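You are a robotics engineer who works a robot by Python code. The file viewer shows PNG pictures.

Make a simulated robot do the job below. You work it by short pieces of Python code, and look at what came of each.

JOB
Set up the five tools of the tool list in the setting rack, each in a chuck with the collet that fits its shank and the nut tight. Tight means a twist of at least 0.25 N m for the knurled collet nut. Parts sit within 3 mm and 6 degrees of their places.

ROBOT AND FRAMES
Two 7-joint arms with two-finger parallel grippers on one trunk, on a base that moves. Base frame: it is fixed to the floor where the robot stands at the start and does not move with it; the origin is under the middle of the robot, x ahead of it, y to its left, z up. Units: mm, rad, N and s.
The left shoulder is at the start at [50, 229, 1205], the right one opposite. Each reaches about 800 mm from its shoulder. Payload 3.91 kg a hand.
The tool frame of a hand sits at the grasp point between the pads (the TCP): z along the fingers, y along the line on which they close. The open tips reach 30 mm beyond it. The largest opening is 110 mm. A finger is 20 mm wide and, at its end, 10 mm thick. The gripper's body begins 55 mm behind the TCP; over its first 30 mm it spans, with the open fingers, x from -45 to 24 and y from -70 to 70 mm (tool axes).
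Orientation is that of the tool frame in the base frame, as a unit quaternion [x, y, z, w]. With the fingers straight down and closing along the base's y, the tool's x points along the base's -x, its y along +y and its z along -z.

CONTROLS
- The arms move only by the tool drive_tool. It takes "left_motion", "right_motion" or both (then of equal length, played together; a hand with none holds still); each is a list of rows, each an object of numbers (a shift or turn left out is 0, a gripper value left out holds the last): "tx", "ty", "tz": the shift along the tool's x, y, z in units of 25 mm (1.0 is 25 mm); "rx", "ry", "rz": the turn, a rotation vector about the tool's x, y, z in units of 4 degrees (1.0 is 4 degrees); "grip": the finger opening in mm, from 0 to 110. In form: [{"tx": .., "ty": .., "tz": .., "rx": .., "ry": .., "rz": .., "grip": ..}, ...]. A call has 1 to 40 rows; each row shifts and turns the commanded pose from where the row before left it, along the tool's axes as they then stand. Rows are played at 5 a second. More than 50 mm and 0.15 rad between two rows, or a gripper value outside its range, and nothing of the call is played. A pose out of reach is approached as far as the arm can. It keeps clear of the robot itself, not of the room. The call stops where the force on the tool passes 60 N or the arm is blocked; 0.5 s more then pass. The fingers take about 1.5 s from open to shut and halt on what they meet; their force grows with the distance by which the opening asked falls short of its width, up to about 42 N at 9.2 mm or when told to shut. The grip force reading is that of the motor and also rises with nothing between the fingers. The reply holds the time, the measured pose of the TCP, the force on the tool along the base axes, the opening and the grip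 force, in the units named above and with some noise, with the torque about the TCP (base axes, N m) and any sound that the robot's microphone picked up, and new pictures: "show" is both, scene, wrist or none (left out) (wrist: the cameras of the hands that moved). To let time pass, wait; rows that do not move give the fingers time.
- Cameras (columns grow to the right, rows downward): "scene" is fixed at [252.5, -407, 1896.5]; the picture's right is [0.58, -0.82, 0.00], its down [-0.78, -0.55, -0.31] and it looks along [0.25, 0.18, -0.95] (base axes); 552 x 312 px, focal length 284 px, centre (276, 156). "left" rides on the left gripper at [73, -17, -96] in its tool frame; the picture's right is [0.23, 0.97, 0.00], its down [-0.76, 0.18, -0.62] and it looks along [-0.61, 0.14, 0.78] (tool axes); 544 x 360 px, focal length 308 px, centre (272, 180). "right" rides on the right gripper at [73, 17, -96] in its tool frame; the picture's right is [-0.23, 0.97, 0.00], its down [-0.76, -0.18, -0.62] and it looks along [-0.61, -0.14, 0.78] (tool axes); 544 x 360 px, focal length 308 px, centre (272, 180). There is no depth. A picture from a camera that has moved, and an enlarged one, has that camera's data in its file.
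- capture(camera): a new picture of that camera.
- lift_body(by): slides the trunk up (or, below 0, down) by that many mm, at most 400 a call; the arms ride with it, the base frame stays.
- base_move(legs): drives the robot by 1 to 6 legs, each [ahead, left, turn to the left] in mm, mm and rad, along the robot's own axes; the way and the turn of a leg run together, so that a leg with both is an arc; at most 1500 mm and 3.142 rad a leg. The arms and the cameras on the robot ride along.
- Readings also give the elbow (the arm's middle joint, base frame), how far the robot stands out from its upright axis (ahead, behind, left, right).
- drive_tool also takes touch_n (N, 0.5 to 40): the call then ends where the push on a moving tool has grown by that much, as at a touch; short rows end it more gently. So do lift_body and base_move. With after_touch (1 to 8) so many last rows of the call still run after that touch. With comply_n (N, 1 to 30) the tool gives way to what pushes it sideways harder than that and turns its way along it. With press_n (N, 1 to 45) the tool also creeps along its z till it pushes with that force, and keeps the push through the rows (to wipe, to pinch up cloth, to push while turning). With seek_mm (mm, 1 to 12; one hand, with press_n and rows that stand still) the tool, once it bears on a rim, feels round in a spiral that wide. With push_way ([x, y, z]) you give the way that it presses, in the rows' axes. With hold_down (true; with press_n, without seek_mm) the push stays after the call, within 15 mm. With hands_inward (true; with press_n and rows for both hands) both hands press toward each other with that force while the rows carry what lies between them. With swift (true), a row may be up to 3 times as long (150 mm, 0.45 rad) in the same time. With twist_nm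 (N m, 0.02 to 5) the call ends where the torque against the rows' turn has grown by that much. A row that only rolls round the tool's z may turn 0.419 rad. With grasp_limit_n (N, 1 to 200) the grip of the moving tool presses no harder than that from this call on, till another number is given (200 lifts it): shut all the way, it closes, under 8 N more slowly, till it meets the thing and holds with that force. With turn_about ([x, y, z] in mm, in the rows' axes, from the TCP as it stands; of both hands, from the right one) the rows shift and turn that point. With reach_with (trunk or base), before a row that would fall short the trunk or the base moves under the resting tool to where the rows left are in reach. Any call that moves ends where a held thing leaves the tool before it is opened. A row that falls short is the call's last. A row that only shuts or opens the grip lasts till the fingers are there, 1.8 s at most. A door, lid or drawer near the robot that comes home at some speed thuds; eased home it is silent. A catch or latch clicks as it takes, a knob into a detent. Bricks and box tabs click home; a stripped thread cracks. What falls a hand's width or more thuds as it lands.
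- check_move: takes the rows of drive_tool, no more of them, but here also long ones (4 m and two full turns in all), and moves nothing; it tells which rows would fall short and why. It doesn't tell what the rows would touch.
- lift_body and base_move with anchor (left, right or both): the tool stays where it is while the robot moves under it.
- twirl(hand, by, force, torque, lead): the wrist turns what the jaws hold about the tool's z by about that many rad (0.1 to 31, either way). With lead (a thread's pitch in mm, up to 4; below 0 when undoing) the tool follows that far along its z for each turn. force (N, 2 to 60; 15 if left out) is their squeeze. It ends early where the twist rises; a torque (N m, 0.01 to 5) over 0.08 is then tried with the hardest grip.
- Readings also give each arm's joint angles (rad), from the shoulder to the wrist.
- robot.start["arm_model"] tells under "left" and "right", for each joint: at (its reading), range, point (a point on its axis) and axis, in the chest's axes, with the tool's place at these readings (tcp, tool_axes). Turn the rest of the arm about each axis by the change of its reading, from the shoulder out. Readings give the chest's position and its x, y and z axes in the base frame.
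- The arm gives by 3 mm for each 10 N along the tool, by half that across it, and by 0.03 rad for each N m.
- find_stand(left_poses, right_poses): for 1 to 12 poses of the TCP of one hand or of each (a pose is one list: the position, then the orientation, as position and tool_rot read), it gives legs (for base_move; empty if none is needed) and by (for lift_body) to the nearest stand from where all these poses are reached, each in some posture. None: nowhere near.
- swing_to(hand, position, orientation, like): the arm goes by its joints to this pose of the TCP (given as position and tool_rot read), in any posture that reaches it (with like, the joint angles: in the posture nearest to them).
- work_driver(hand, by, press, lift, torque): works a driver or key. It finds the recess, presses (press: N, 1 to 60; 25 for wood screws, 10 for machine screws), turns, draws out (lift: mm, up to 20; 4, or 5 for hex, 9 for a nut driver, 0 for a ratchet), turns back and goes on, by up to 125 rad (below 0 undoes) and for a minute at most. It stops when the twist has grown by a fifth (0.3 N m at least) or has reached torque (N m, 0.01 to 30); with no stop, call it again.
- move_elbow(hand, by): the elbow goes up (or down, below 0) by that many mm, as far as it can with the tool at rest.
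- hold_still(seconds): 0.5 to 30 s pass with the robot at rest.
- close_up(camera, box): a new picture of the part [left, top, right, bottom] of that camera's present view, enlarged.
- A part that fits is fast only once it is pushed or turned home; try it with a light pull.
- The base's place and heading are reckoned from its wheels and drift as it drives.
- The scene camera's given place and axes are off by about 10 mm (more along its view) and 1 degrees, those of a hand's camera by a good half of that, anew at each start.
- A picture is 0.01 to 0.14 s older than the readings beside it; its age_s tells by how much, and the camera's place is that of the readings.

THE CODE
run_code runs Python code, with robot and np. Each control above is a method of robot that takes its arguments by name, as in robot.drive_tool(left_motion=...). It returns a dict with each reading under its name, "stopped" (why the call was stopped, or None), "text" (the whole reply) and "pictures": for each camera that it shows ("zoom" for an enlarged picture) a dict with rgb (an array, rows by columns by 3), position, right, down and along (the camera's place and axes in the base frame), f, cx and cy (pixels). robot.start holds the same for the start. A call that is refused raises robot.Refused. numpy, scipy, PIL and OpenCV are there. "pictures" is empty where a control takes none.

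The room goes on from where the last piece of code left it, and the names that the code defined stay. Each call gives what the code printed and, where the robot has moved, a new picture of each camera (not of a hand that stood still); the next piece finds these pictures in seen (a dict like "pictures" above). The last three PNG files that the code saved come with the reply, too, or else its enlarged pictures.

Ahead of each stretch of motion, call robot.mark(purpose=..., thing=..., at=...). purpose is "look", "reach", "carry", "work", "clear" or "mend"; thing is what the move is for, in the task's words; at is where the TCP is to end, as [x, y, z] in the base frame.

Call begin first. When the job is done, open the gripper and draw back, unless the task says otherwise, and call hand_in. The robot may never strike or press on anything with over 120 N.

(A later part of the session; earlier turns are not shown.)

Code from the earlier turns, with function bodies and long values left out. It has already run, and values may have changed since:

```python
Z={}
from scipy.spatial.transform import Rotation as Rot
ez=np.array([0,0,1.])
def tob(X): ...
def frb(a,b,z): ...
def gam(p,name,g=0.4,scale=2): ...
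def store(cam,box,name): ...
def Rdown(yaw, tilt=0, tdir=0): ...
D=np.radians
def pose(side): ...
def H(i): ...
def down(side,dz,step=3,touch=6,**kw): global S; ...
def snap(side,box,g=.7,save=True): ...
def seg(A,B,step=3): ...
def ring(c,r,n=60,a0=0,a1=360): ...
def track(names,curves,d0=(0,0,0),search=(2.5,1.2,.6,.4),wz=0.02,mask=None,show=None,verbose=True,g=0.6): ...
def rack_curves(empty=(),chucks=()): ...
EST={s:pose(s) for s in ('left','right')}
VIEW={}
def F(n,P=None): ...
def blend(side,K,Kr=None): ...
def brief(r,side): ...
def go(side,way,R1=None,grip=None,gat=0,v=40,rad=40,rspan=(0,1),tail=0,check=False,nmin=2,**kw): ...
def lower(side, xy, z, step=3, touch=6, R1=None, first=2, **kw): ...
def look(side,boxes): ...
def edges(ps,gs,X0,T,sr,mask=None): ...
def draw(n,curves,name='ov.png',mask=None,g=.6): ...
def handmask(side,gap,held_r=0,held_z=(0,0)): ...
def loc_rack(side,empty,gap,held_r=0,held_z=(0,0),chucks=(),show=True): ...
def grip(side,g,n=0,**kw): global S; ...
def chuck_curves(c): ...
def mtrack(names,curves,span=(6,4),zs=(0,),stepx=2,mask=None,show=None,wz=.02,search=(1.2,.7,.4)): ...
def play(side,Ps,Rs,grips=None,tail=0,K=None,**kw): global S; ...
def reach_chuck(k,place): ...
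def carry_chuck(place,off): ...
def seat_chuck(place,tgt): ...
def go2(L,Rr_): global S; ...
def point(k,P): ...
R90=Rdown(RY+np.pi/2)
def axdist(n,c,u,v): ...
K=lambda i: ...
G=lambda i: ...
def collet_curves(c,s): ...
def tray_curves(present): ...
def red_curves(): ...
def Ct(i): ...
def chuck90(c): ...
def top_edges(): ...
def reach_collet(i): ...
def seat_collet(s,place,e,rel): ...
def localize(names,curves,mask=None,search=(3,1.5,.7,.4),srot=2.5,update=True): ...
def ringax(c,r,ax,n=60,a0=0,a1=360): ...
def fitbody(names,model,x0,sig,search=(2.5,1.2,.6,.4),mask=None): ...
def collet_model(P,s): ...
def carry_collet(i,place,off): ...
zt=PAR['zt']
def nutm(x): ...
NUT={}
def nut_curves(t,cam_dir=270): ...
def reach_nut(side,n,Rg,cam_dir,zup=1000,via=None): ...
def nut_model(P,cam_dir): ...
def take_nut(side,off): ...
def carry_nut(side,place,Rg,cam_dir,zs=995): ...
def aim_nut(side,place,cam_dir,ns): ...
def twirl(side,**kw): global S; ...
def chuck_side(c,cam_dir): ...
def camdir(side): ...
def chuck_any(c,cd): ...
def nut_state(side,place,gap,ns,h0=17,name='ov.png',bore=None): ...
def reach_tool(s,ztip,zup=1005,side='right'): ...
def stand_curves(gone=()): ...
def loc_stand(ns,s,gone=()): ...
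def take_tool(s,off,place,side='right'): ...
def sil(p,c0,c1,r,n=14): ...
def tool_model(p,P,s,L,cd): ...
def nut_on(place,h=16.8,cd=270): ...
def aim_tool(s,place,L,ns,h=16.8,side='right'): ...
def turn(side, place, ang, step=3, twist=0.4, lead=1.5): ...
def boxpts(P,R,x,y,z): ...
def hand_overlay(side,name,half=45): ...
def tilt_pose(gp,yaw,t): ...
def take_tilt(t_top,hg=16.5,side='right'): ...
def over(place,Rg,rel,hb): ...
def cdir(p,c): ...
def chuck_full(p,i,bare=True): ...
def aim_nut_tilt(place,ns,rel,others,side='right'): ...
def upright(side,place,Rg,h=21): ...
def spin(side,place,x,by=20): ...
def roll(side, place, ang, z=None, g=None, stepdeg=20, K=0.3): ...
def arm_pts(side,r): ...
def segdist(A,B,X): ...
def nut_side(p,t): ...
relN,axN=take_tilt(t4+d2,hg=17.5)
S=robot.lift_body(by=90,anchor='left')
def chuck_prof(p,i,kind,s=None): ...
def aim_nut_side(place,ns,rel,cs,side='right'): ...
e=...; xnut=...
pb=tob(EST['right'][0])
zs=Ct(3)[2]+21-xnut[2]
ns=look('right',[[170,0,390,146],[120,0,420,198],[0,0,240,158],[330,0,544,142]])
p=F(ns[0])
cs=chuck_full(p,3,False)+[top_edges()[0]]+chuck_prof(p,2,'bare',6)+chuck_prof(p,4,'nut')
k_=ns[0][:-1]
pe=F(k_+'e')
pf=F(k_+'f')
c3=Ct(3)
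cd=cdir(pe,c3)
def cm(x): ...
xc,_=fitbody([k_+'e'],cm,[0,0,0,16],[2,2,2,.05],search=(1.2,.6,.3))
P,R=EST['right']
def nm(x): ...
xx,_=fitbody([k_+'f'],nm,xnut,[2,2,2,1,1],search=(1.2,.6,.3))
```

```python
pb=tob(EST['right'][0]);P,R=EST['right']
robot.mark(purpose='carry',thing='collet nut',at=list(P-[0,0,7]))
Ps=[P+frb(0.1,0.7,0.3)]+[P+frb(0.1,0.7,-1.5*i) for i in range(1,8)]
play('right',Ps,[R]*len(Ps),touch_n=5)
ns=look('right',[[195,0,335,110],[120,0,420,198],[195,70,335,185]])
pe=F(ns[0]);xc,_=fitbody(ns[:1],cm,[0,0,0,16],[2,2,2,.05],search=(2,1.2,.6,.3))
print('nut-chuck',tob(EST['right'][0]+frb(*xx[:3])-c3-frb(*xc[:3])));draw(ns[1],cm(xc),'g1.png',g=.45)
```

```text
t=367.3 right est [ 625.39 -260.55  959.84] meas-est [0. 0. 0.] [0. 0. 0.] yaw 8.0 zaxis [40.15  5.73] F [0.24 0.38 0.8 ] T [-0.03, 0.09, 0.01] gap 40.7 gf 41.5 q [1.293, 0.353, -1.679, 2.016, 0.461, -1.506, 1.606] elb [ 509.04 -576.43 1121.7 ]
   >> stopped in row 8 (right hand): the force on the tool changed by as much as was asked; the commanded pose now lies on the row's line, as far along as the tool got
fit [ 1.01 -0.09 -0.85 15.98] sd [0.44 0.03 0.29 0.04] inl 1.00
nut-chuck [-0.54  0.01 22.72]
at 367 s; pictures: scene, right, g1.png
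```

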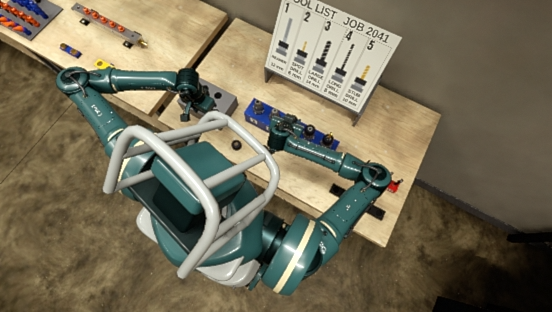

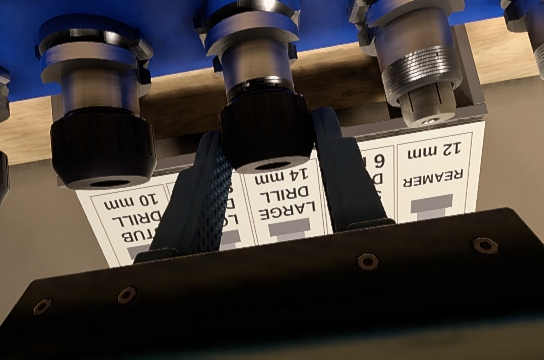

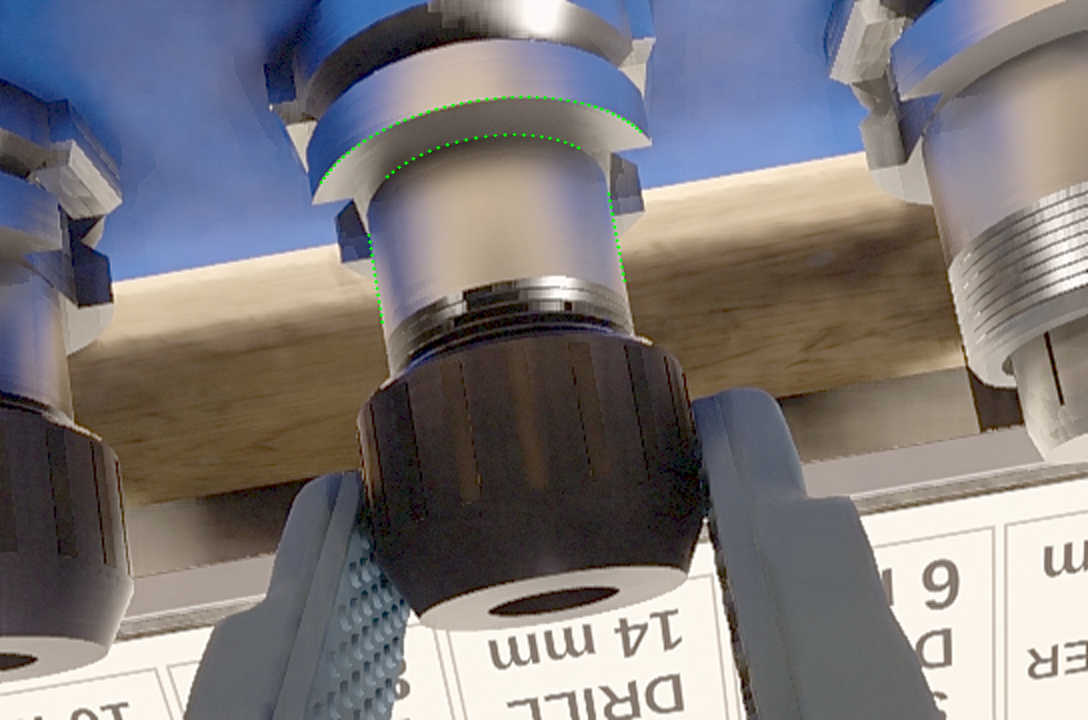

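```python
EST['right']=(EST['right'][0]-frb(xc[0],xc[1],0),EST['right'][1])
def upright2(side,place,yaw0,t0,yaw1,h=21):
    P0,R0=EST[side];tg=Ct(place)+[0,0,h+9.5];gp0=P0+20*R0[:,2];gp1=tg-[0,0,20]
    Rerr=R0@Rdown(D(yaw0),D(t0),D(yaw0)).T;ev=Rot.from_matrix(Rerr).as_rotvec()
    for n in range(6,40):
        k=np.arange(n)+.5;sp=np.minimum(1,np.minimum(k,n-k)/1.5);u=np.cumsum(sp)/sp.sum()
        ft=np.clip(u/.45,0,1);fy=np.clip((u-.2)/.8,0,1)
        Rs=[Rot.from_rotvec(ev*(1-x)).as_matrix()@Rdown(D(yaw0+(yaw1-yaw0)*y),D(t0*(1-t)),D(yaw0)) for x,t,y in zip(u,ft,fy)]
        if max(np.linalg.norm(Rot.from_matrix(a.T@b).as_rotvec()) for a,b in zip([R0]+Rs,Rs))<.147: break
    Ps=[gp0+(gp1-gp0)*t-20*R[:,2] for t,R in zip(ft,Rs)]
    robot.mark(purpose='reach',thing='collet nut',at=list(tg))
    play(side,[P0,P0]+Ps,[R0,R0]+Rs,[58,58]+[None]*len(Ps),tail=1,K=.4)
    ns=look(side,[[170,30,390,176],[120,0,420,198]])
    return nut_state(side,place,58,ns,h0=h)
x=upright2('right',3,8,45,200)
```

```text
t=374.9 right est [ 639.65 -257.98  962.42] meas-est [ 1.32  0.67 -0.06] [ 0.17 -0.05  0.14] yaw -160.0 zaxis [0.02 0.04] F [-0.67  0.37  0.  ] T [0.01, -0.01, 0.01] gap 58.2 gf 0.1 q [1.468, 0.215, -1.602, 1.466, 1.475, -1.504, -2.236] elb [ 533.11 -537.58 1170.3 ]
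localize r64 shift [ 0.02  0.64 -0.79] rot mrad [ 1.34 -1.05  0.54] inl 0.81 of 275 TCP [ 639.68 -257.34  961.62]
fit [-0.13  0.03 20.74  0.31  0.12] sd [0.14 0.04 0.25 0.18 0.21] inl 0.98
TCP-chuck [ 0.91  1.09 29.67]
at 375 s; pictures: scene, right, ov.png
```

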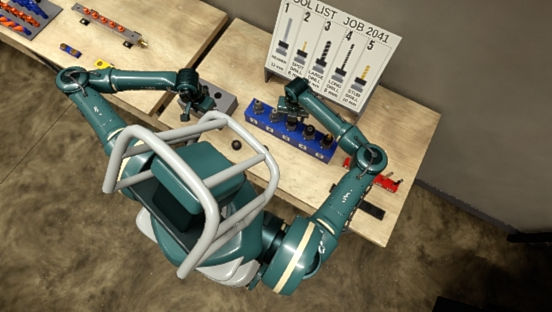

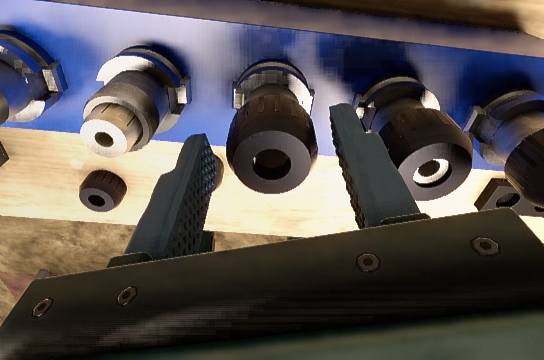

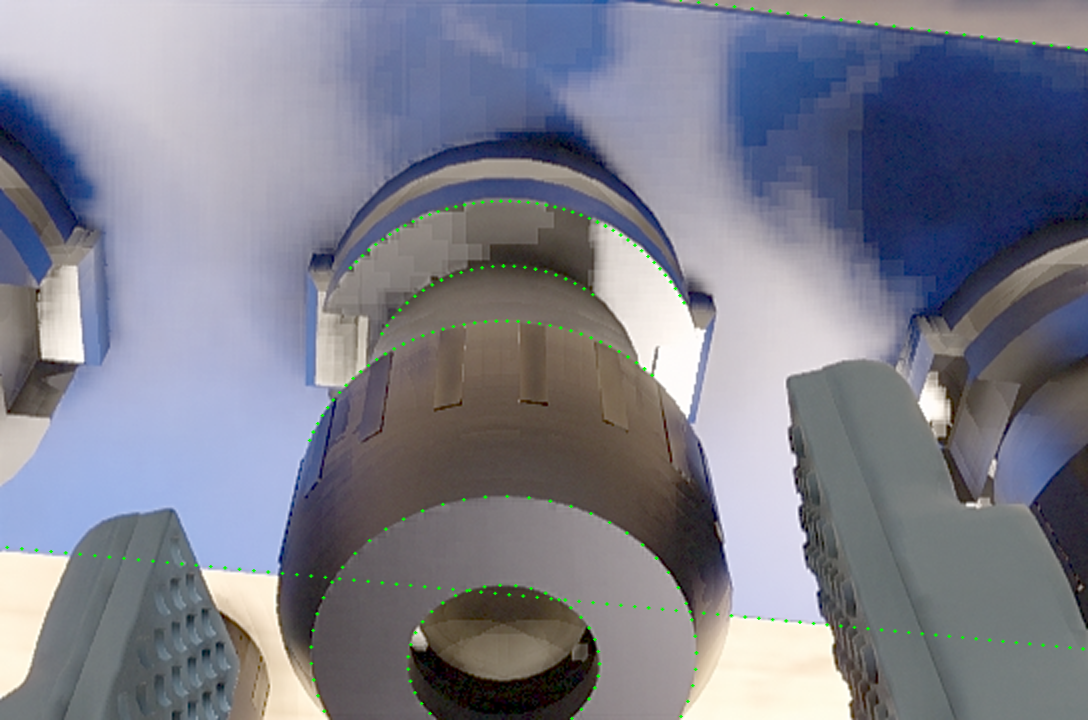

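```python
def rollrows(ang,fast,dz=0,grip=None,lat=(0,0)):
    # pure rolls about the tool's z, with small first and last rows that carry the shifts
    sg=np.sign(ang);A=abs(ang);n=int(np.ceil((A-16)/fast));mid=(A-16)/n
    rows=[dict(rz=sg*2.0,tz=dz*.6/25,tx=lat[0]/25,ty=lat[1]/25)]+[dict(rz=sg*mid/4) for _ in range(n)]+[dict(rz=sg*2.0,tz=dz*.4/25)]
    rows=[{k:float(v) for k,v in r.items()} for r in rows]
    if grip is not None: rows[0]['grip']=grip
    return rows
def rawplay(side,rows,K=.15,**kw):
    global S
    P,R=EST[side]
    for r in rows:
        P=P+R@np.array([r.get('tx',0),r.get('ty',0),r.get('tz',0)])*25
        R=R@Rot.from_rotvec(np.radians(4*np.array([r.get('rx',0),r.get('ry',0),r.get('rz',0)]))).as_matrix()
    S=robot.drive_tool(**{side+'_motion':rows},**kw)
    if S['stopped']: EST[side]=pose(side)
    else: EST[side]=(P,R);blend(side,K,.3)
    brief(S,side);return S
def grip_nut(side,place,x):
    P,R=EST[side];tg=Ct(place)+frb(x[0]*.5,x[1]*.5,x[2]+9.3)
    zc_=R[:,2];dR=Rot.from_rotvec(np.cross(zc_,-ez)).as_matrix()
    robot.mark(purpose='work',thing='collet nut',at=list(tg))
    play(side,[tg,tg],[dR@R]*2,[46,0],K=0,tail=2)
grip_nut('right',3,x)
rawplay('right',rollrows(270,15,dz=1.3),twist_nm=0.15)
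ns=look('right',[[170,30,390,176],[120,0,420,198]]);x=nut_state('right',3,41,ns,h0=19.8)
```

```text
t=375.9 right est [ 638.71 -258.41  961.99] meas-est [-0.95 -0.41  0.59] [ 0.12 -0.17  0.03] yaw -159.9 zaxis [0.05 0.03] F [-0.27  0.17  0.2 ] T [0.14, 0.01, 0.02] gap 40.4 gf 41.7 q [1.468, 0.22, -1.604, 1.477, 1.471, -1.504, -2.229] elb [ 528.79 -536.56 1173.9 ]
t=380.1 right est [ 638.75 -258.35  960.59] meas-est [ 0.25  0.3  -0.59] [-0.04  0.13 -0.29] yaw -70.1 zaxis [-0.01  0.01] F [-2.14 -0.29 -0.2 ] T [-0.01, 0.06, 0.04] gap 40.3 gf 42.4 q [1.337, 0.209, -1.424, 1.471, 1.335, -1.644, 2.464] elb [ 522.31 -533.92 1134.  ]
localize r65 shift [-0.01 -0.66  0.26] rot mrad [-0.44  1.08 -1.97] inl 0.97 of 242 TCP [ 638.74 -259.02  960.85]
fit [-0.09 -0.29 19.95 -0.22  0.31] sd [0.04 0.14 0.25 0.21 0.18] inl 0.98
TCP-chuck [-0.03 -0.59 28.9 ]
at 380 s; pictures: scene, right, ov.png
```

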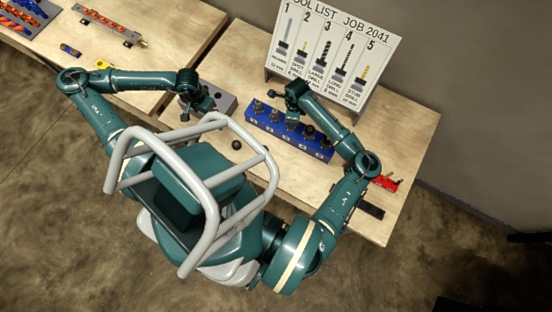

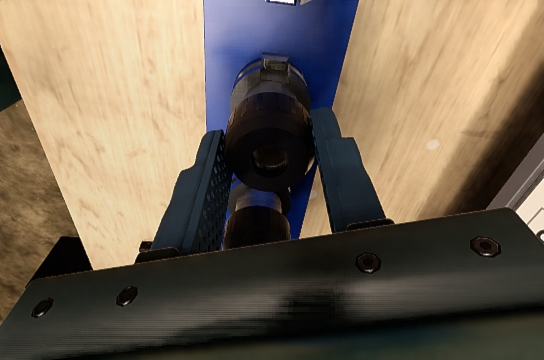

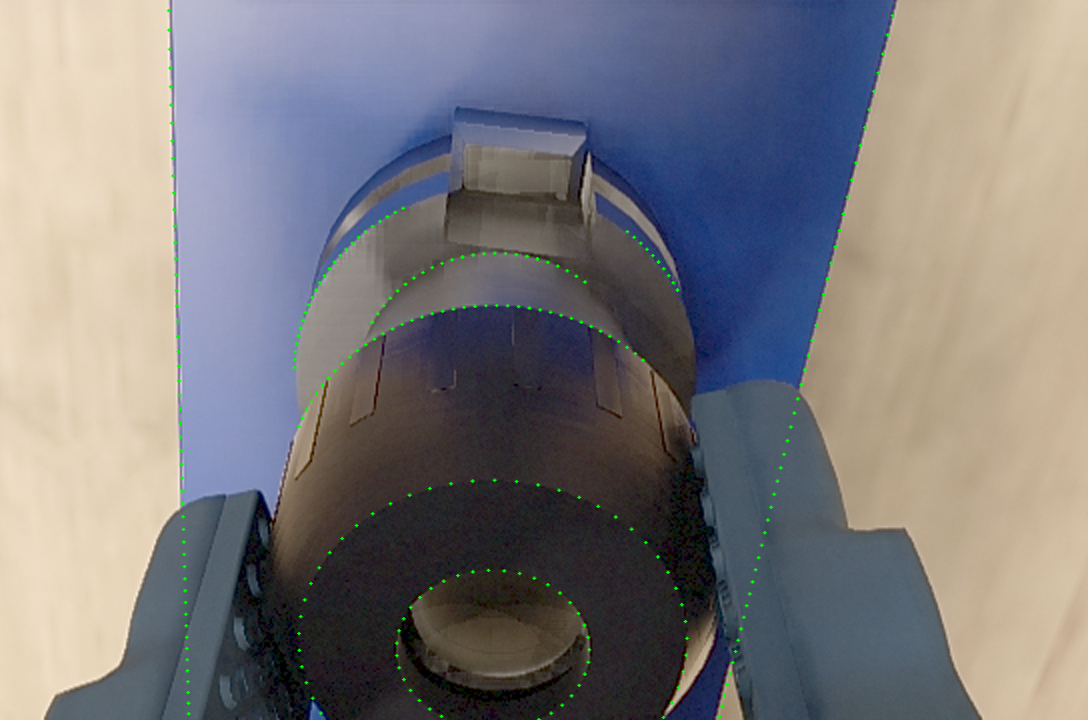

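```python
def back(side,place,ang,h):
    rows=[dict(grip=52.)]+rollrows(-ang,23)
    rawplay(side,rows,K=.15)
    ns=look(side,[[170,30,390,176],[120,0,420,198]]);x=nut_state(side,place,52,ns,h0=h)
    P,R=EST[side];tg=Ct(place)+frb(x[0]*.5,x[1]*.5,x[2]+9.3);dR=Rot.from_rotvec(np.cross(R[:,2],-ez)).as_matrix()
    play(side,[tg],[dR@R],[0],K=0,tail=3);return x
def run_on(side,place,done=270,stroke=270):
    while True:
        h=21-1.5*done/360;x=back(side,place,stroke,h)
        if done+stroke<990:
            rawplay(side,rollrows(stroke,20,dz=1.5*stroke/360),twist_nm=0.15);done+=stroke
            if S['stopped']: print('early stop');return done
        else:
            a=max(20,1000-done);rawplay(side,rollrows(a,18,dz=1.5*a/360),twist_nm=0.12);done+=a
            if S['stopped']: print('early stop');return done
            a,T_=turn(side,place,stroke+15-a,step=4,twist=0.06);return done+a
print(run_on('right',3))
ns=look('right',[[170,30,390,176],[120,0,420,198]]);x=nut_state('right',3,41,ns,h0=16.8)
```

```text
t=383.7 right est [ 638.96 -259.15  960.82] meas-est [ 1.22 -0.72 -0.18] [ 0.04 -0.08  0.2 ] yaw -160.1 zaxis [-0.04  0.01] F [ 0.59 -0.16  0.3 ] T [0.02, 0.02, 0.0] gap 52.3 gf 0.1 q [1.47, 0.22, -1.604, 1.475, 1.477, -1.504, -2.232] elb [ 527.55 -538.95 1171.5 ]
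localize r66 shift [-0.69  0.64 -1.42] rot mrad [-0.05 -0.99  0.48] inl 0.85 of 268 TCP [ 638.27 -258.5   959.4 ]
fit [-0.43  0.06 18.97  0.43  0.23] sd [0.13 0.04 0.25 0.18 0.21] inl 0.97
TCP-chuck [-0.51 -0.08 27.44]
t=385.4 right est [ 638.56 -258.39  960.23] meas-est [-0.14 -0.27  1.45] [0.07 0.06 0.23] yaw -160.0 zaxis [-0.01  0.02] F [-0.45  0.59  0.02] T [0.0, 0.02, 0.02] gap 40.1 gf 41.6 q [1.471, 0.218, -1.604, 1.475, 1.478, -1.506, -2.234] elb [ 534.27 -537.99 1172.6 ]
t=388.8 right est [ 638.61 -258.57  959.35] meas-est [ 0.28 -1.01  1.44] [-0.21  0.16 -0.03] yaw -70.0 zaxis [-0.09 -0.06] F [-1.77 -0.63  0.  ] T [-0.15, 0.08, 0.04] gap 40.0 gf 41.2 q [1.342, 0.208, -1.431, 1.47, 1.34, -1.642, 2.461] elb [ 525.74 -532.74 1136.9 ]
t=393.1 right est [ 638.7  -258.57  959.54] meas-est [0.54 0.03 1.07] [ 0.1   0.07 -0.12] yaw -160.1 zaxis [-0.12 -0.02] F [ 0.15 -0.52 -0.2 ] T [-0.01, -0.02, 0.03] gap 52.2 gf 0.1 q [1.473, 0.218, -1.618, 1.468, 1.484, -1.492, -2.231] elb [ 528.81 -537.36 1176.  ]
localize r67 shift [ 0.54 -0.22  0.86] rot mrad [ 0.77  0.1  -1.45] inl 0.94 of 274 TCP [ 639.24 -258.79  960.41]
fit [-0.14  0.05 18.71  0.28  0.11] sd [0.13 0.04 0.23 0.18 0.21] inl 0.96
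TCP-chuck [ 0.47 -0.37 28.45]
t=394.0 right est [ 638.7  -258.4   959.96] meas-est [ 1.08  0.75 -0.23] [-0.05 -0.11 -0.  ] yaw -160.1 zaxis [ 0.03 -0.01] F [ 0.28 -0.75  0.13] T [0.04, 0.04, 0.0] gap 40.0 gf 41.5 q [1.473, 0.215, -1.62, 1.47, 1.48, -1.494, -2.227] elb [ 529.22 -536.2  1175.1 ]
t=397.4 right est [ 638.7  -258.51  958.87] meas-est [-0.02 -0.63  0.18] [0.08 0.09 0.02] yaw -70.1 zaxis [-0.01  0.02] F [-1.59  1.26 -0.7 ] T [0.02, 0.05, 0.02] gap 40.0 gf 41.6 q [1.346, 0.213, -1.442, 1.477, 1.344, -1.627, 2.466] elb [ 524.37 -538.54 1136.8 ]
t=401.1 right est [ 638.79 -258.6   958.99] meas-est [ 0.53 -0.5   0.68] [-0.14 -0.05  0.27] yaw -160.0 zaxis [ 0.01 -0.04] F [-0.03 -0.3  -0.3 ] T [0.0, -0.02, -0.01] gap 52.0 gf 0.0 q [1.48, 0.216, -1.625, 1.475, 1.487, -1.491, -2.231] elb [ 529.49 -537.63 1174.4 ]
localize r68 shift [-0.25  0.12  0.2 ] rot mrad [-1.32 -0.74  1.88] inl 0.89 of 272 TCP [ 638.55 -258.48  959.19]
fit [-0.2  -0.   17.45  0.39  0.14] sd [0.12 0.04 0.23 0.18 0.22] inl 0.96
TCP-chuck [-0.22 -0.06 27.24]
t=402.0 right est [ 638.67 -258.43  958.71] meas-est [ 0.01  0.38 -0.37] [-0.18 -0.14 -0.23] yaw -160.0 zaxis [ 0.03 -0.05] F [-0.01  0.17  0.02] T [0.0, 0.02, -0.01] gap 40.2 gf 42.1 q [1.478, 0.216, -1.625, 1.473, 1.484, -1.491, -2.224] elb [ 529.8  -534.34 1177.4 ]
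t=404.8 right est [ 638.88 -258.38  957.79] meas-est [ 1.18  0.25 -0.75] [-0.02  0.05 -0.23] yaw 9.9 zaxis [ 0.01 -0.05] F [-3.45 -1.37  0.1 ] T [-0.05, 0.02, 0.02] gap 40.2 gf 41.8 q [1.386, 0.215, -1.513, 1.468, 1.393, -1.571, 1.075] elb [ 525.86 -534.66 1152.3 ]
t=409.5 right est [ 639.03 -259.38  957.01] meas-est [0. 0. 0.] [0. 0. 0.] yaw -68.4 zaxis [0.17 0.02] F [ 0.97 -0.4  -0.2 ] T [-0.02, -0.03, -0.04] gap 40.2 gf 42.0 q [1.339, 0.211, -1.445, 1.473, 1.335, -1.623, 2.436] elb [ 522.45 -535.54 1135.5 ]
   >> stopped in row 21 (right hand): the torque grew by the amount asked; the commanded pose is now the measured one
turned 78.1 deg, twist about the axis -0.04
1078.1350243304098
localize r69 shift [-0.41  0.64  0.34] rot mrad [ 0.06 -0.21 -0.25] inl 0.94 of 238 TCP [ 638.62 -258.74  957.35]
fit [-0.02 -0.27 16.64 -0.42  0.16] sd [0.04 0.13 0.25 0.24 0.18] inl 0.96
TCP-chuck [-0.15 -0.32 25.39]
at 410 s; pictures: scene, right, ov.png
```

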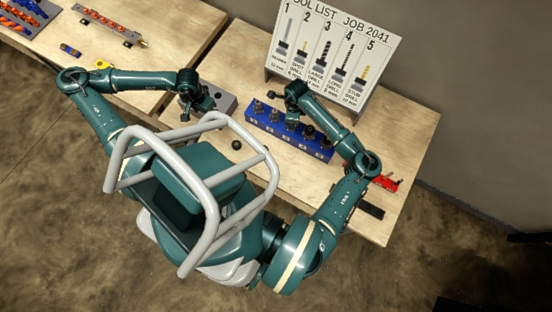

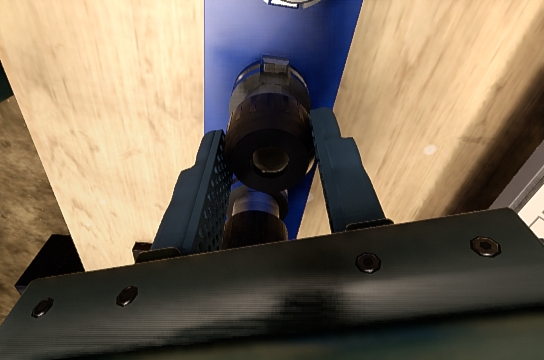

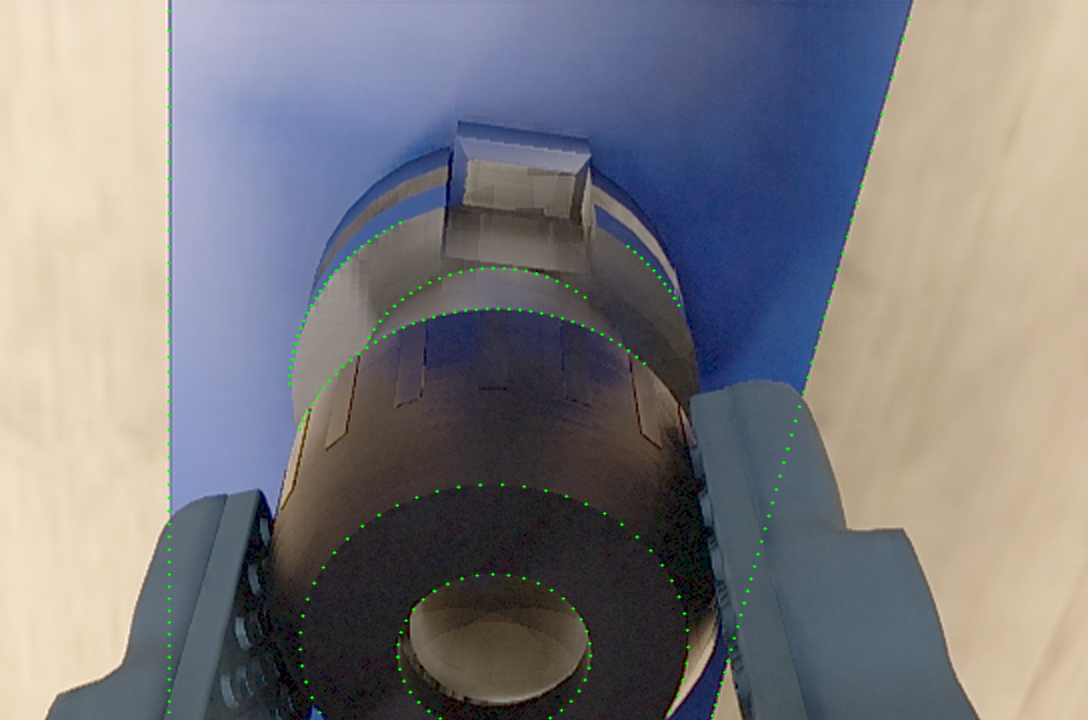

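```python
pb=tob(EST['right'][0]);g=tob(G(1));t=NUT['n2']
robot.mark(purpose='clear',thing='collet nut',at=list(frb(pb[0],pb[1],1040)))
grip('right',56)
robot.mark(purpose='reach',thing='collet nut',at=list(frb(t[0],t[1],zt+37)))
go2(dict(way=[(t[0]-10,t[1]+30,985),(t[0],t[1],900),(t[0],t[1],zt+38)],R1=R90,grip=60,rad=[70,30],rspan=(0,.8),delay=8,v=30),
    dict(way=[(pb[0],pb[1],1045),(g[0],g[1],1045),(g[0],g[1],886)],R1=R90,grip=28,gat=.25,rad=[25,30],rspan=(.05,.85),v=36))
ns=look('left',[[150,50,400,215]])
d,inl=mtrack(ns,nut_curves(frb(*t),270),span=(4,4),show='grasp.png',wz=.1)
off=tob(frb(*t)+d-EST['left'][0]);print('nut-TCP',off)
```

```text
t=410.1 right est [ 638.62 -258.74  957.35] meas-est [ 0.33 -0.62 -0.34] [-0.    0.01  0.02] yaw -68.4 zaxis [0.18 0.02] F [-0.07  0.02  0.08] T [0.01, 0.01, 0.02] gap 56.0 gf 0.0 q [1.339, 0.211, -1.445, 1.473, 1.335, -1.621, 2.436] elb [ 522.45 -535.54 1135.5 ]
t=416.6 left est [ 520.13 -200.09  839.32] meas-est [ 0.52 -0.15  0.61] [-0.09  0.01 -0.07] yaw 90.6 zaxis [-0.01 -0.06] F [-0.38  0.24 -0.5 ] T [-0.01, 0.01, 0.02] gap 59.6 gf 0.0 q [1.208, 0.468, -1.763, 1.915, -2.004, 1.356, -0.037] elb [ 488.6    90.07 1097.9 ]
t=416.6 right est [ 640.68 -528.9   885.95] meas-est [-0.39  0.23 -0.04] [-0.03  0.06  0.09] yaw 90.7 zaxis [-0.04 -0.02] F [-0.61 -1.15 -0.5 ] T [0.03, 0.02, 0.02] gap 28.2 gf 0.0 q [1.196, 0.902, -1.473, 1.667, 1.323, -1.398, -0.81] elb [ 422.4  -719.42 1134.7 ]
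track [ 0.12  0.4  -0.78] sd [0.03 0.06 0.11] inl 1.00 of 140
nut-TCP [ -0.53   0.58 -13.81]
at 417 s; pictures: scene, right, left, grasp.png
```

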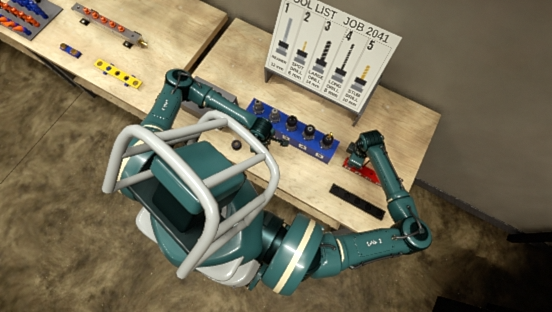

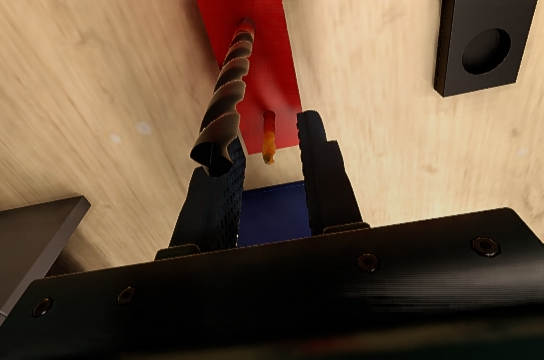

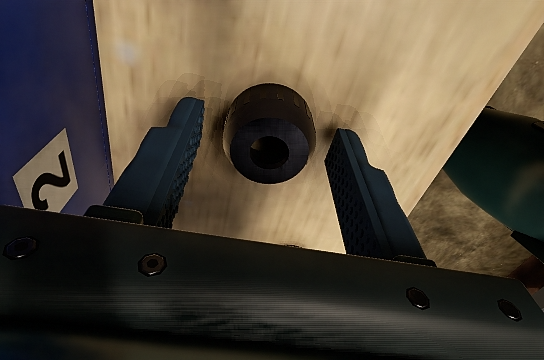

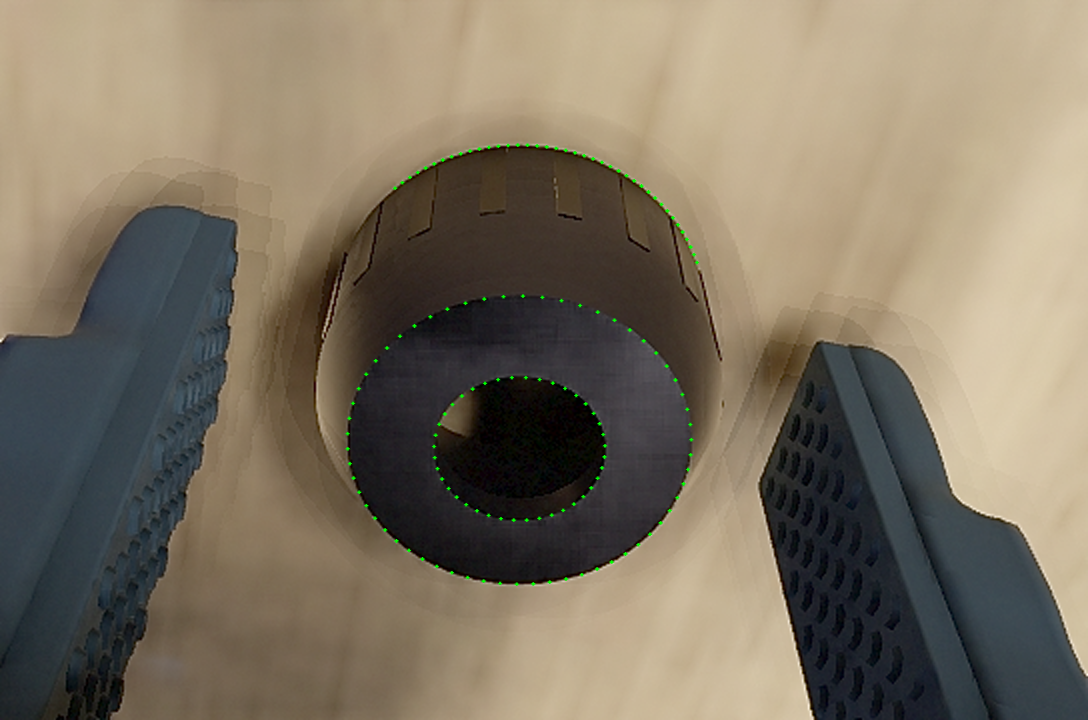

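```python
def aim_nut(side,place,ns):
    cd=camdir(side);c=Ct(place);cs=chuck_any(c,cd)+[ring(c,15,24,cd-35,cd+35)]
    mk=handmask(side,40,21.5,(8,38))
    d,inl=mtrack(ns[:1],cs,span=(2,2),mask=mk,wz=1);k_=ns[0][:-2];VIEW[k_]=(EST[side][0]-d,EST[side][1]);EST[side]=VIEW[k_]
    mk=handmask(side,40,21.5,(8,38))
    localize(ns,top_edges()+cs,mk,search=(2,1,.6,.4),srot=1.5)
    mk=handmask(side,40,21.5,(8,38))
    d,inl=track(ns[:1],cs,mask=mk,search=(1,.5),wz=10)
    P,R=EST[side];m=nut_model(P,cd)
    x,inl2=fitbody(ns[:1],m,[0,0,-9.5,0,0],[1,1,1,1,1],search=(2,1,.5,.4))
    draw(ns[0],m(x)+[(X+d,T) for X,T in cs]+top_edges())
    cb=P+frb(*x[:3])-frb(np.radians(x[3]),np.radians(x[4]),0)*15
    e=tob(c+d-cb);print('nut->chuck',e)
    return e,min(inl,inl2),x
def carry_nut(side,place,yaw):
    pb=tob(EST[side][0]);h=H(place)
    robot.mark(purpose='carry',thing='collet nut',at=list(frb(h[0],h[1],963)))
    go(side,[(pb[0],pb[1],1012),(h[0],h[1],1012),(h[0],h[1],995)],Rdown(D(yaw)),v=40,rad=[45,10],rspan=(.22,1),tail=1)
    return look(side,[[170,20,390,166],[120,0,420,198]])
take_nut('left',off);ns=carry_nut('left',2,243)
e,inl,xnut=aim_nut('left',2,ns)
```

```text
t=417.9 left est [ 519.61 -199.5   835.01] meas-est [-0.91  2.1   0.14] [-0.1  -0.05 -0.03] yaw 90.6 zaxis [-0.   -0.08] F [ 0.21 -0.42  0.09] T [-0.02, 0.04, -0.04] gap 40.4 gf 41.8 q [1.201, 0.469, -1.768, 1.911, -2.014, 1.349, -0.037] elb [ 487.36   91.8  1100.1 ]
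t=424.1 left est [ 637.58 -184.04  995.37] meas-est [-0.32 -0.49  0.3 ] [0.02 0.02 0.07] yaw -117.0 zaxis [-0.01  0.01] F [-0.2   0.02 -0.8 ] T [0.01, -0.01, 0.04] gap 40.4 gf 41.7 q [1.401, 0.45, -1.401, 1.655, -1.714, 1.679, 2.29] elb [ 510.41   84.93 1155.2 ]
track [-0.55 -0.23 -0.09] sd [0.04 0.06 0.17] inl 0.98 of 83
localize l71 shift [0.02 0.17 0.54] rot mrad [0.06 0.32 0.77] inl 0.98 of 305 TCP [ 638.16 -183.64  995.99]
track [-0.03  0.01  0.  ] sd [0.04 0.04 0.01] inl 0.98 of 83
fit [ 0.08  0.4  -9.41  0.27  0.41] sd [0.05 0.14 0.3  0.2  0.19] inl 0.97
nut->chuck [ -0.23  -0.08 -54.62]
at 424 s; pictures: scene, left, ov.png
```

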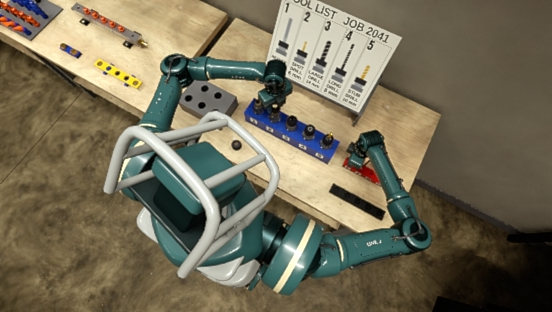

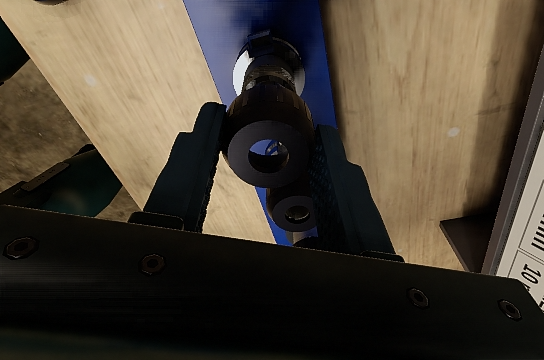

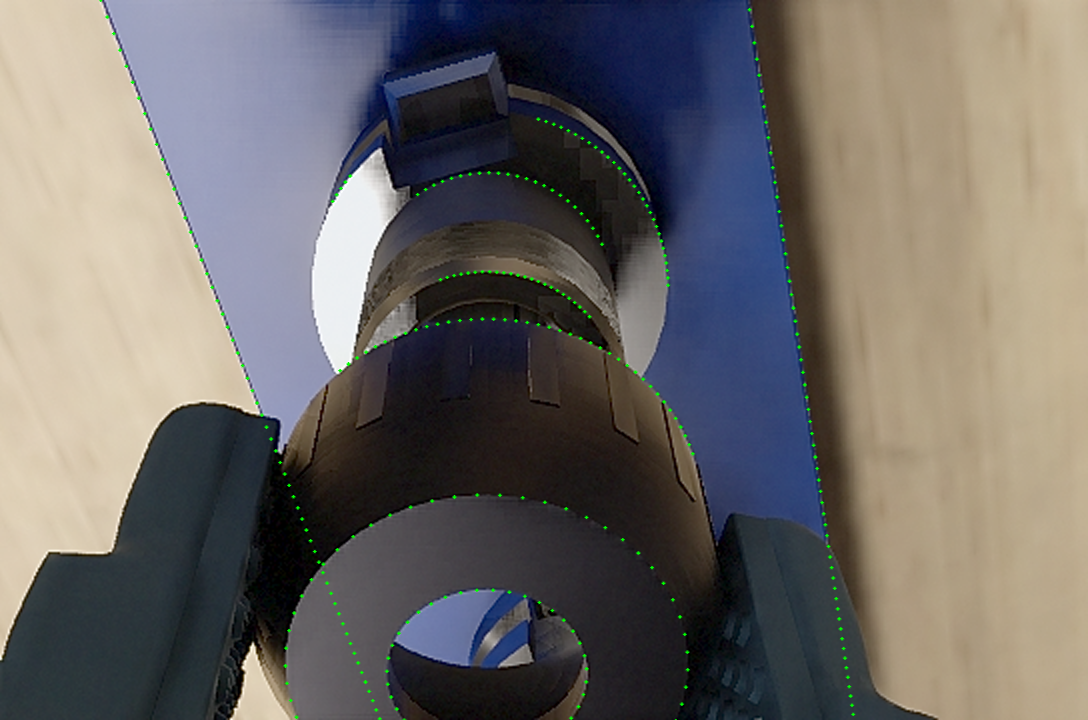

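```python
def set_nut(side,place,e,xnut):
    pb=tob(EST[side][0]);zs=Ct(place)[2]+21-xnut[2]
    lower(side,pb[:2]+e[:2],zs-4.5,step=3,touch=5)
    ns=look(side,[[170,30,390,176],[120,0,420,198]])
    h0=EST[side][0][2]+xnut[2]-Ct(place)[2]
    return nut_state(side,place,41,ns,h0=h0)
x=set_nut('left',2,e,xnut)
if abs(x[2]-21)<1:
    robot.mark(purpose='work',thing='collet nut',at=list(EST['left'][0]))
    rawplay('left',rollrows(270,15,dz=1.2),twist_nm=0.15)
    ns=look('left',[[170,30,390,176],[120,0,420,198]]);x=nut_state('left',2,41,ns,h0=19.8,name='g1.png')
```

```text
t=427.4 left est [ 637.91 -184.38  961.84] meas-est [0. 0. 0.] [0. 0. 0.] yaw -116.8 zaxis [-0.16  0.01] F [-0.17 -0.69 -0.4 ] T [0.0, -0.02, 0.05] gap 40.3 gf 40.7 q [1.347, 0.45, -1.436, 1.644, -1.768, 1.623, 2.279] elb [ 507.89   87.99 1142.1 ]
   >> stopped in row 13 (left hand): the force on the tool changed by as much as was asked; the commanded pose now lies on the row's line, as far along as the tool got
localize l72 shift [ 0.03 -0.32  0.41] rot mrad [-0.18  1.21  1.25] inl 0.95 of 231 TCP [ 637.96 -184.04  962.25]
fit [ 0.04 -0.19 20.96  0.17  0.3 ] sd [0.05 0.1  0.19 0.21 0.18] inl 0.96
TCP-chuck [-0.01 -0.6  30.29]
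t=431.6 left est [ 637.86 -183.96  961.04] meas-est [-0.56  0.44 -0.04] [-0.03 -0.07 -0.06] yaw -26.9 zaxis [-0.07  0.  ] F [-1.19  0.12  0.5 ] T [-0.02, 0.02, 0.07] gap 40.3 gf 41.8 q [1.47, 0.457, -1.597, 1.644, -1.667, 1.506, -2.419] elb [ 510.92   86.09 1173.6 ]
localize l73 shift [ 0.99  0.28 -0.91] rot mrad [-0.51 -0.2  -0.06] inl 0.96 of 232 TCP [ 638.85 -183.68  960.13]
fit [ 0.45 -0.16 18.9  -0.23  0.23] sd [0.11 0.05 0.2  0.18 0.21] inl 0.93
TCP-chuck [ 0.88 -0.24 28.18]
at 432 s; pictures: scene, left, ov.png, g1.png
```

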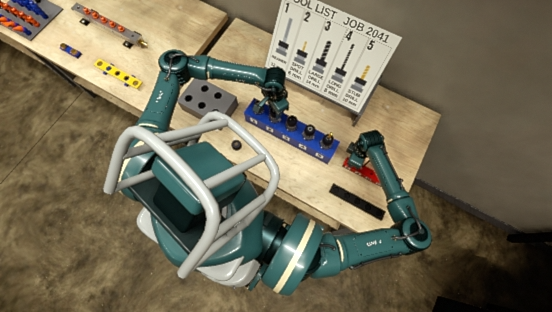

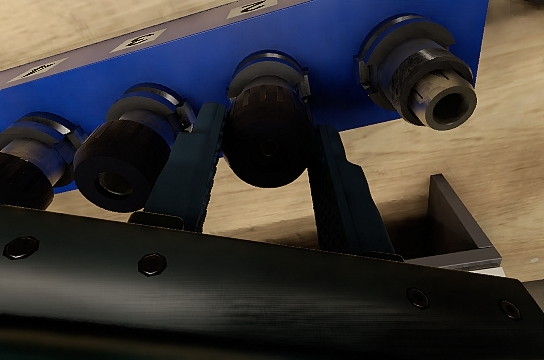

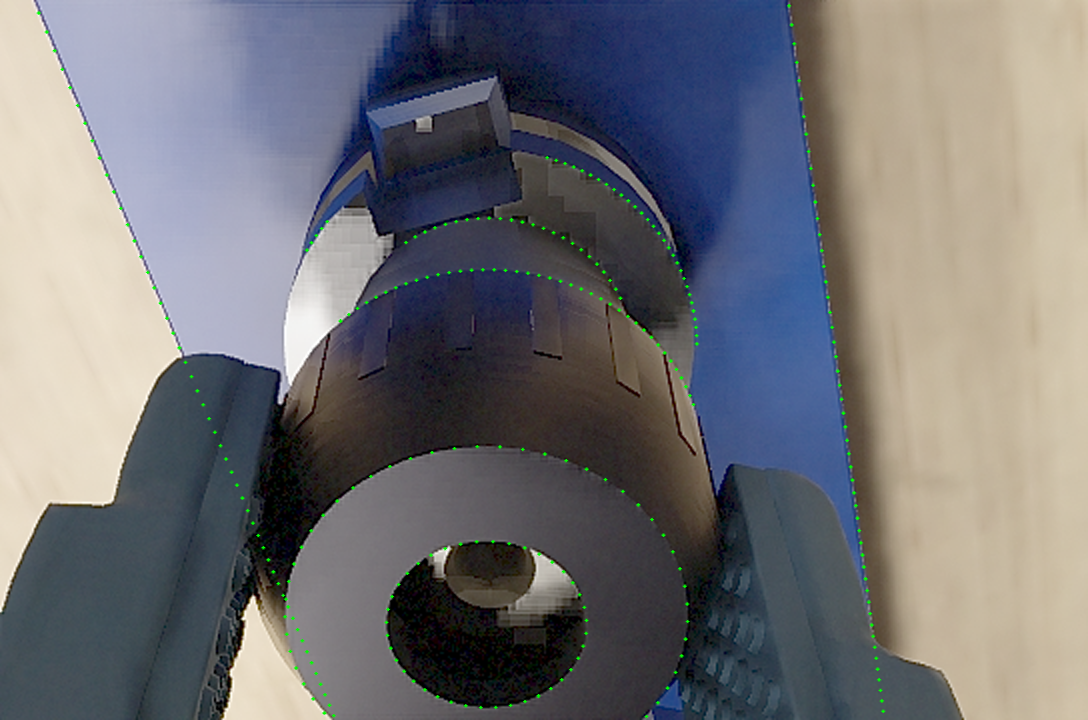

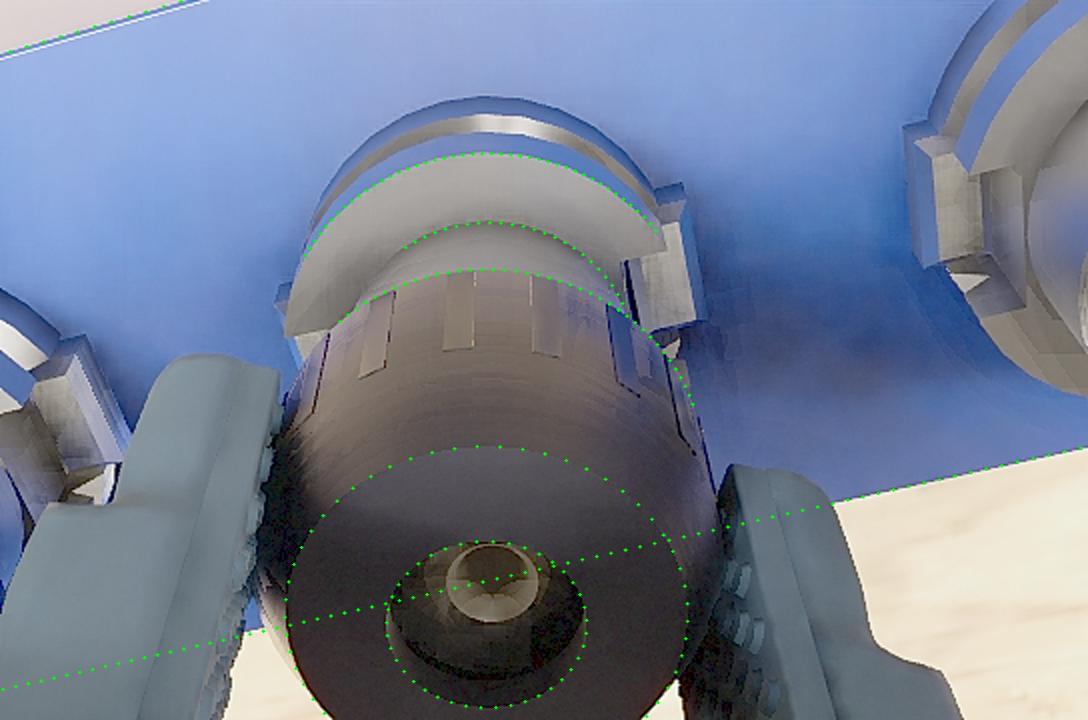

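```python
print(run_on('left',2))
ns=look('left',[[170,30,390,176],[120,0,420,198]]);x=nut_state('left',2,41,ns,h0=16.8)
```

```text
t=435.3 left est [ 638.89 -183.55  960.23] meas-est [0.25 0.76 0.53] [ 0.2  -0.09  0.22] yaw -116.8 zaxis [-0.02  0.05] F [ 0.07 -0.31  0.4 ] T [0.01, 0.0, -0.03] gap 52.3 gf 0.1 q [1.354, 0.449, -1.442, 1.642, -1.765, 1.625, 2.283] elb [ 505.35   83.52 1140.1 ]
localize l74 shift [-0.61 -0.29  0.71] rot mrad [ 1.84 -0.49  2.2 ] inl 0.94 of 233 TCP [ 638.28 -183.84  960.94]
fit [-0.15 -0.04 19.92  0.1   0.38] sd [0.05 0.1  0.19 0.21 0.18] inl 0.97
TCP-chuck [ 0.31 -0.4  28.98]
t=436.1 left est [ 637.89 -183.46  961.18] meas-est [-1.39 -1.07 -0.66] [-0.09 -0.1  -0.02] yaw -116.6 zaxis [ 0.02 -0.02] F [ 0.52 -0.14 -0.2 ] T [0.02, 0.01, 0.03] gap 40.0 gf 41.8 q [1.353, 0.452, -1.438, 1.649, -1.766, 1.62, 2.286] elb [ 506.16   85.65 1140.6 ]
t=439.5 left est [ 637.87 -183.2   960.05] meas-est [-0.12  1.5  -0.05] [-0.05 -0.03  0.  ] yaw -26.6 zaxis [ 0.03 -0.05] F [ 0.22 -1.83 -0.5 ] T [0.06, 0.02, 0.04] gap 40.1 gf 41.8 q [1.489, 0.459, -1.611, 1.649, -1.651, 1.497, -2.414] elb [ 511.32   87.06 1173.7 ]
t=443.2 left est [ 637.86 -183.21  959.87] meas-est [-0.04 -0.07 -1.01] [-0.05  0.04  0.06] yaw -116.6 zaxis [ 0.01 -0.07] F [-0.41 -0.06  0.7 ] T [0.03, 0.02, 0.02] gap 51.9 gf 0.1 q [1.353, 0.452, -1.44, 1.644, -1.763, 1.618, 2.283] elb [ 503.03   88.67 1137.8 ]
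localize l75 shift [ 0.23 -0.29  0.14] rot mrad [-0.35  0.46  0.86] inl 0.94 of 239 TCP [ 638.09 -183.5   960.  ]
fit [-0.02 -0.18 18.76  0.02  0.26] sd [0.04 0.1  0.19 0.21 0.18] inl 0.97
TCP-chuck [ 0.12 -0.06 28.05]
t=444.2 left est [ 637.96 -183.53  960.02] meas-est [ 1.53 -0.86 -0.46] [-0.09  0.03 -0.24] yaw -116.6 zaxis [-0.01 -0.02] F [ 0.95 -0.86  0.07] T [-0.08, 0.0, 0.06] gap 40.3 gf 41.9 q [1.353, 0.452, -1.44, 1.646, -1.761, 1.62, 2.279] elb [ 503.03   88.67 1137.8 ]
t=447.6 left est [ 637.92 -183.56  958.91] meas-est [-0.24 -0.15  0.13] [-0.07 -0.07 -0.08] yaw -26.7 zaxis [ 0.02 -0.06] F [ 1.29  0.88 -0.7 ] T [0.03, 0.06, 0.05] gap 40.3 gf 42.0 q [1.471, 0.457, -1.597, 1.646, -1.665, 1.506, -2.417] elb [ 510.85   88.41 1173.1 ]
t=451.2 left est [ 637.74 -183.47  958.98] meas-est [-0.97  0.49  0.38] [-0.04  0.07  0.08] yaw -116.6 zaxis [-0.01 -0.07] F [-0.02  0.81  0.3 ] T [-0.02, -0.02, -0.01] gap 52.1 gf 0.0 q [1.337, 0.45, -1.424, 1.646, -1.775, 1.627, 2.283] elb [ 503.65   86.7  1136.5 ]
localize l76 shift [-0.43 -1.02 -0.73] rot mrad [-0.49  0.65  0.05] inl 0.91 of 237 TCP [ 637.31 -184.49  958.25]
fit [-0.04 -0.39 17.14  0.02  0.26] sd [0.04 0.1  0.19 0.2  0.18] inl 0.98
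TCP-chuck [-0.66 -1.05 26.3 ]
t=452.0 left est [ 637.95 -183.63  958.4 ] meas-est [ 0.31 -0.19  0.02] [ 0.09 -0.12 -0.01] yaw -116.6 zaxis [0.03 0.02] F [-0.18 -0.04  0.17] T [-0.09, 0.0, -0.01] gap 40.2 gf 41.9 q [1.337, 0.45, -1.426, 1.646, -1.78, 1.627, 2.281] elb [ 503.65   86.7  1136.5 ]
t=454.8 left est [ 637.86 -183.52  957.73] meas-est [-0.49  0.65  0.68] [ 0.05  0.2  -0.21] yaw 53.3 zaxis [-0.05  0.05] F [-2.46 -1.57  1.2 ] T [-0.06, 0.02, 0.02] gap 39.9 gf 41.4 q [1.438, 0.457, -1.559, 1.641, -1.689, 1.534, -1.03] elb [ 509.01   87.08 1162.8 ]
t=459.4 left est [ 637.19 -182.64  957.51] meas-est [0. 0. 0.] [0. 0. 0.] yaw -25.9 zaxis [-0.05  0.1 ] F [ 0.32 -0.83 -0.3 ] T [0.03, -0.07, -0.03] gap 39.9 gf 42.2 q [1.466, 0.457, -1.595, 1.646, -1.672, 1.508, -2.402] elb [ 506.17   89.97 1170.3 ]
   >> stopped in row 21 (left hand): the torque grew by the amount asked; the commanded pose is now the measured one
turned 78.9 deg, twist about the axis -0.03
1078.9434021972165
localize l77 shift [ 0.7  -0.62  0.94] rot mrad [ 0.09 -0.36  0.09] inl 0.94 of 222 TCP [ 637.88 -183.25  958.45]
fit [ 0.1   0.04 17.28 -0.15  0.16] sd [0.11 0.05 0.2  0.18 0.21] inl 0.97
TCP-chuck [-0.09  0.19 26.49]
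at 459 s; pictures: scene, left, ov.png
```

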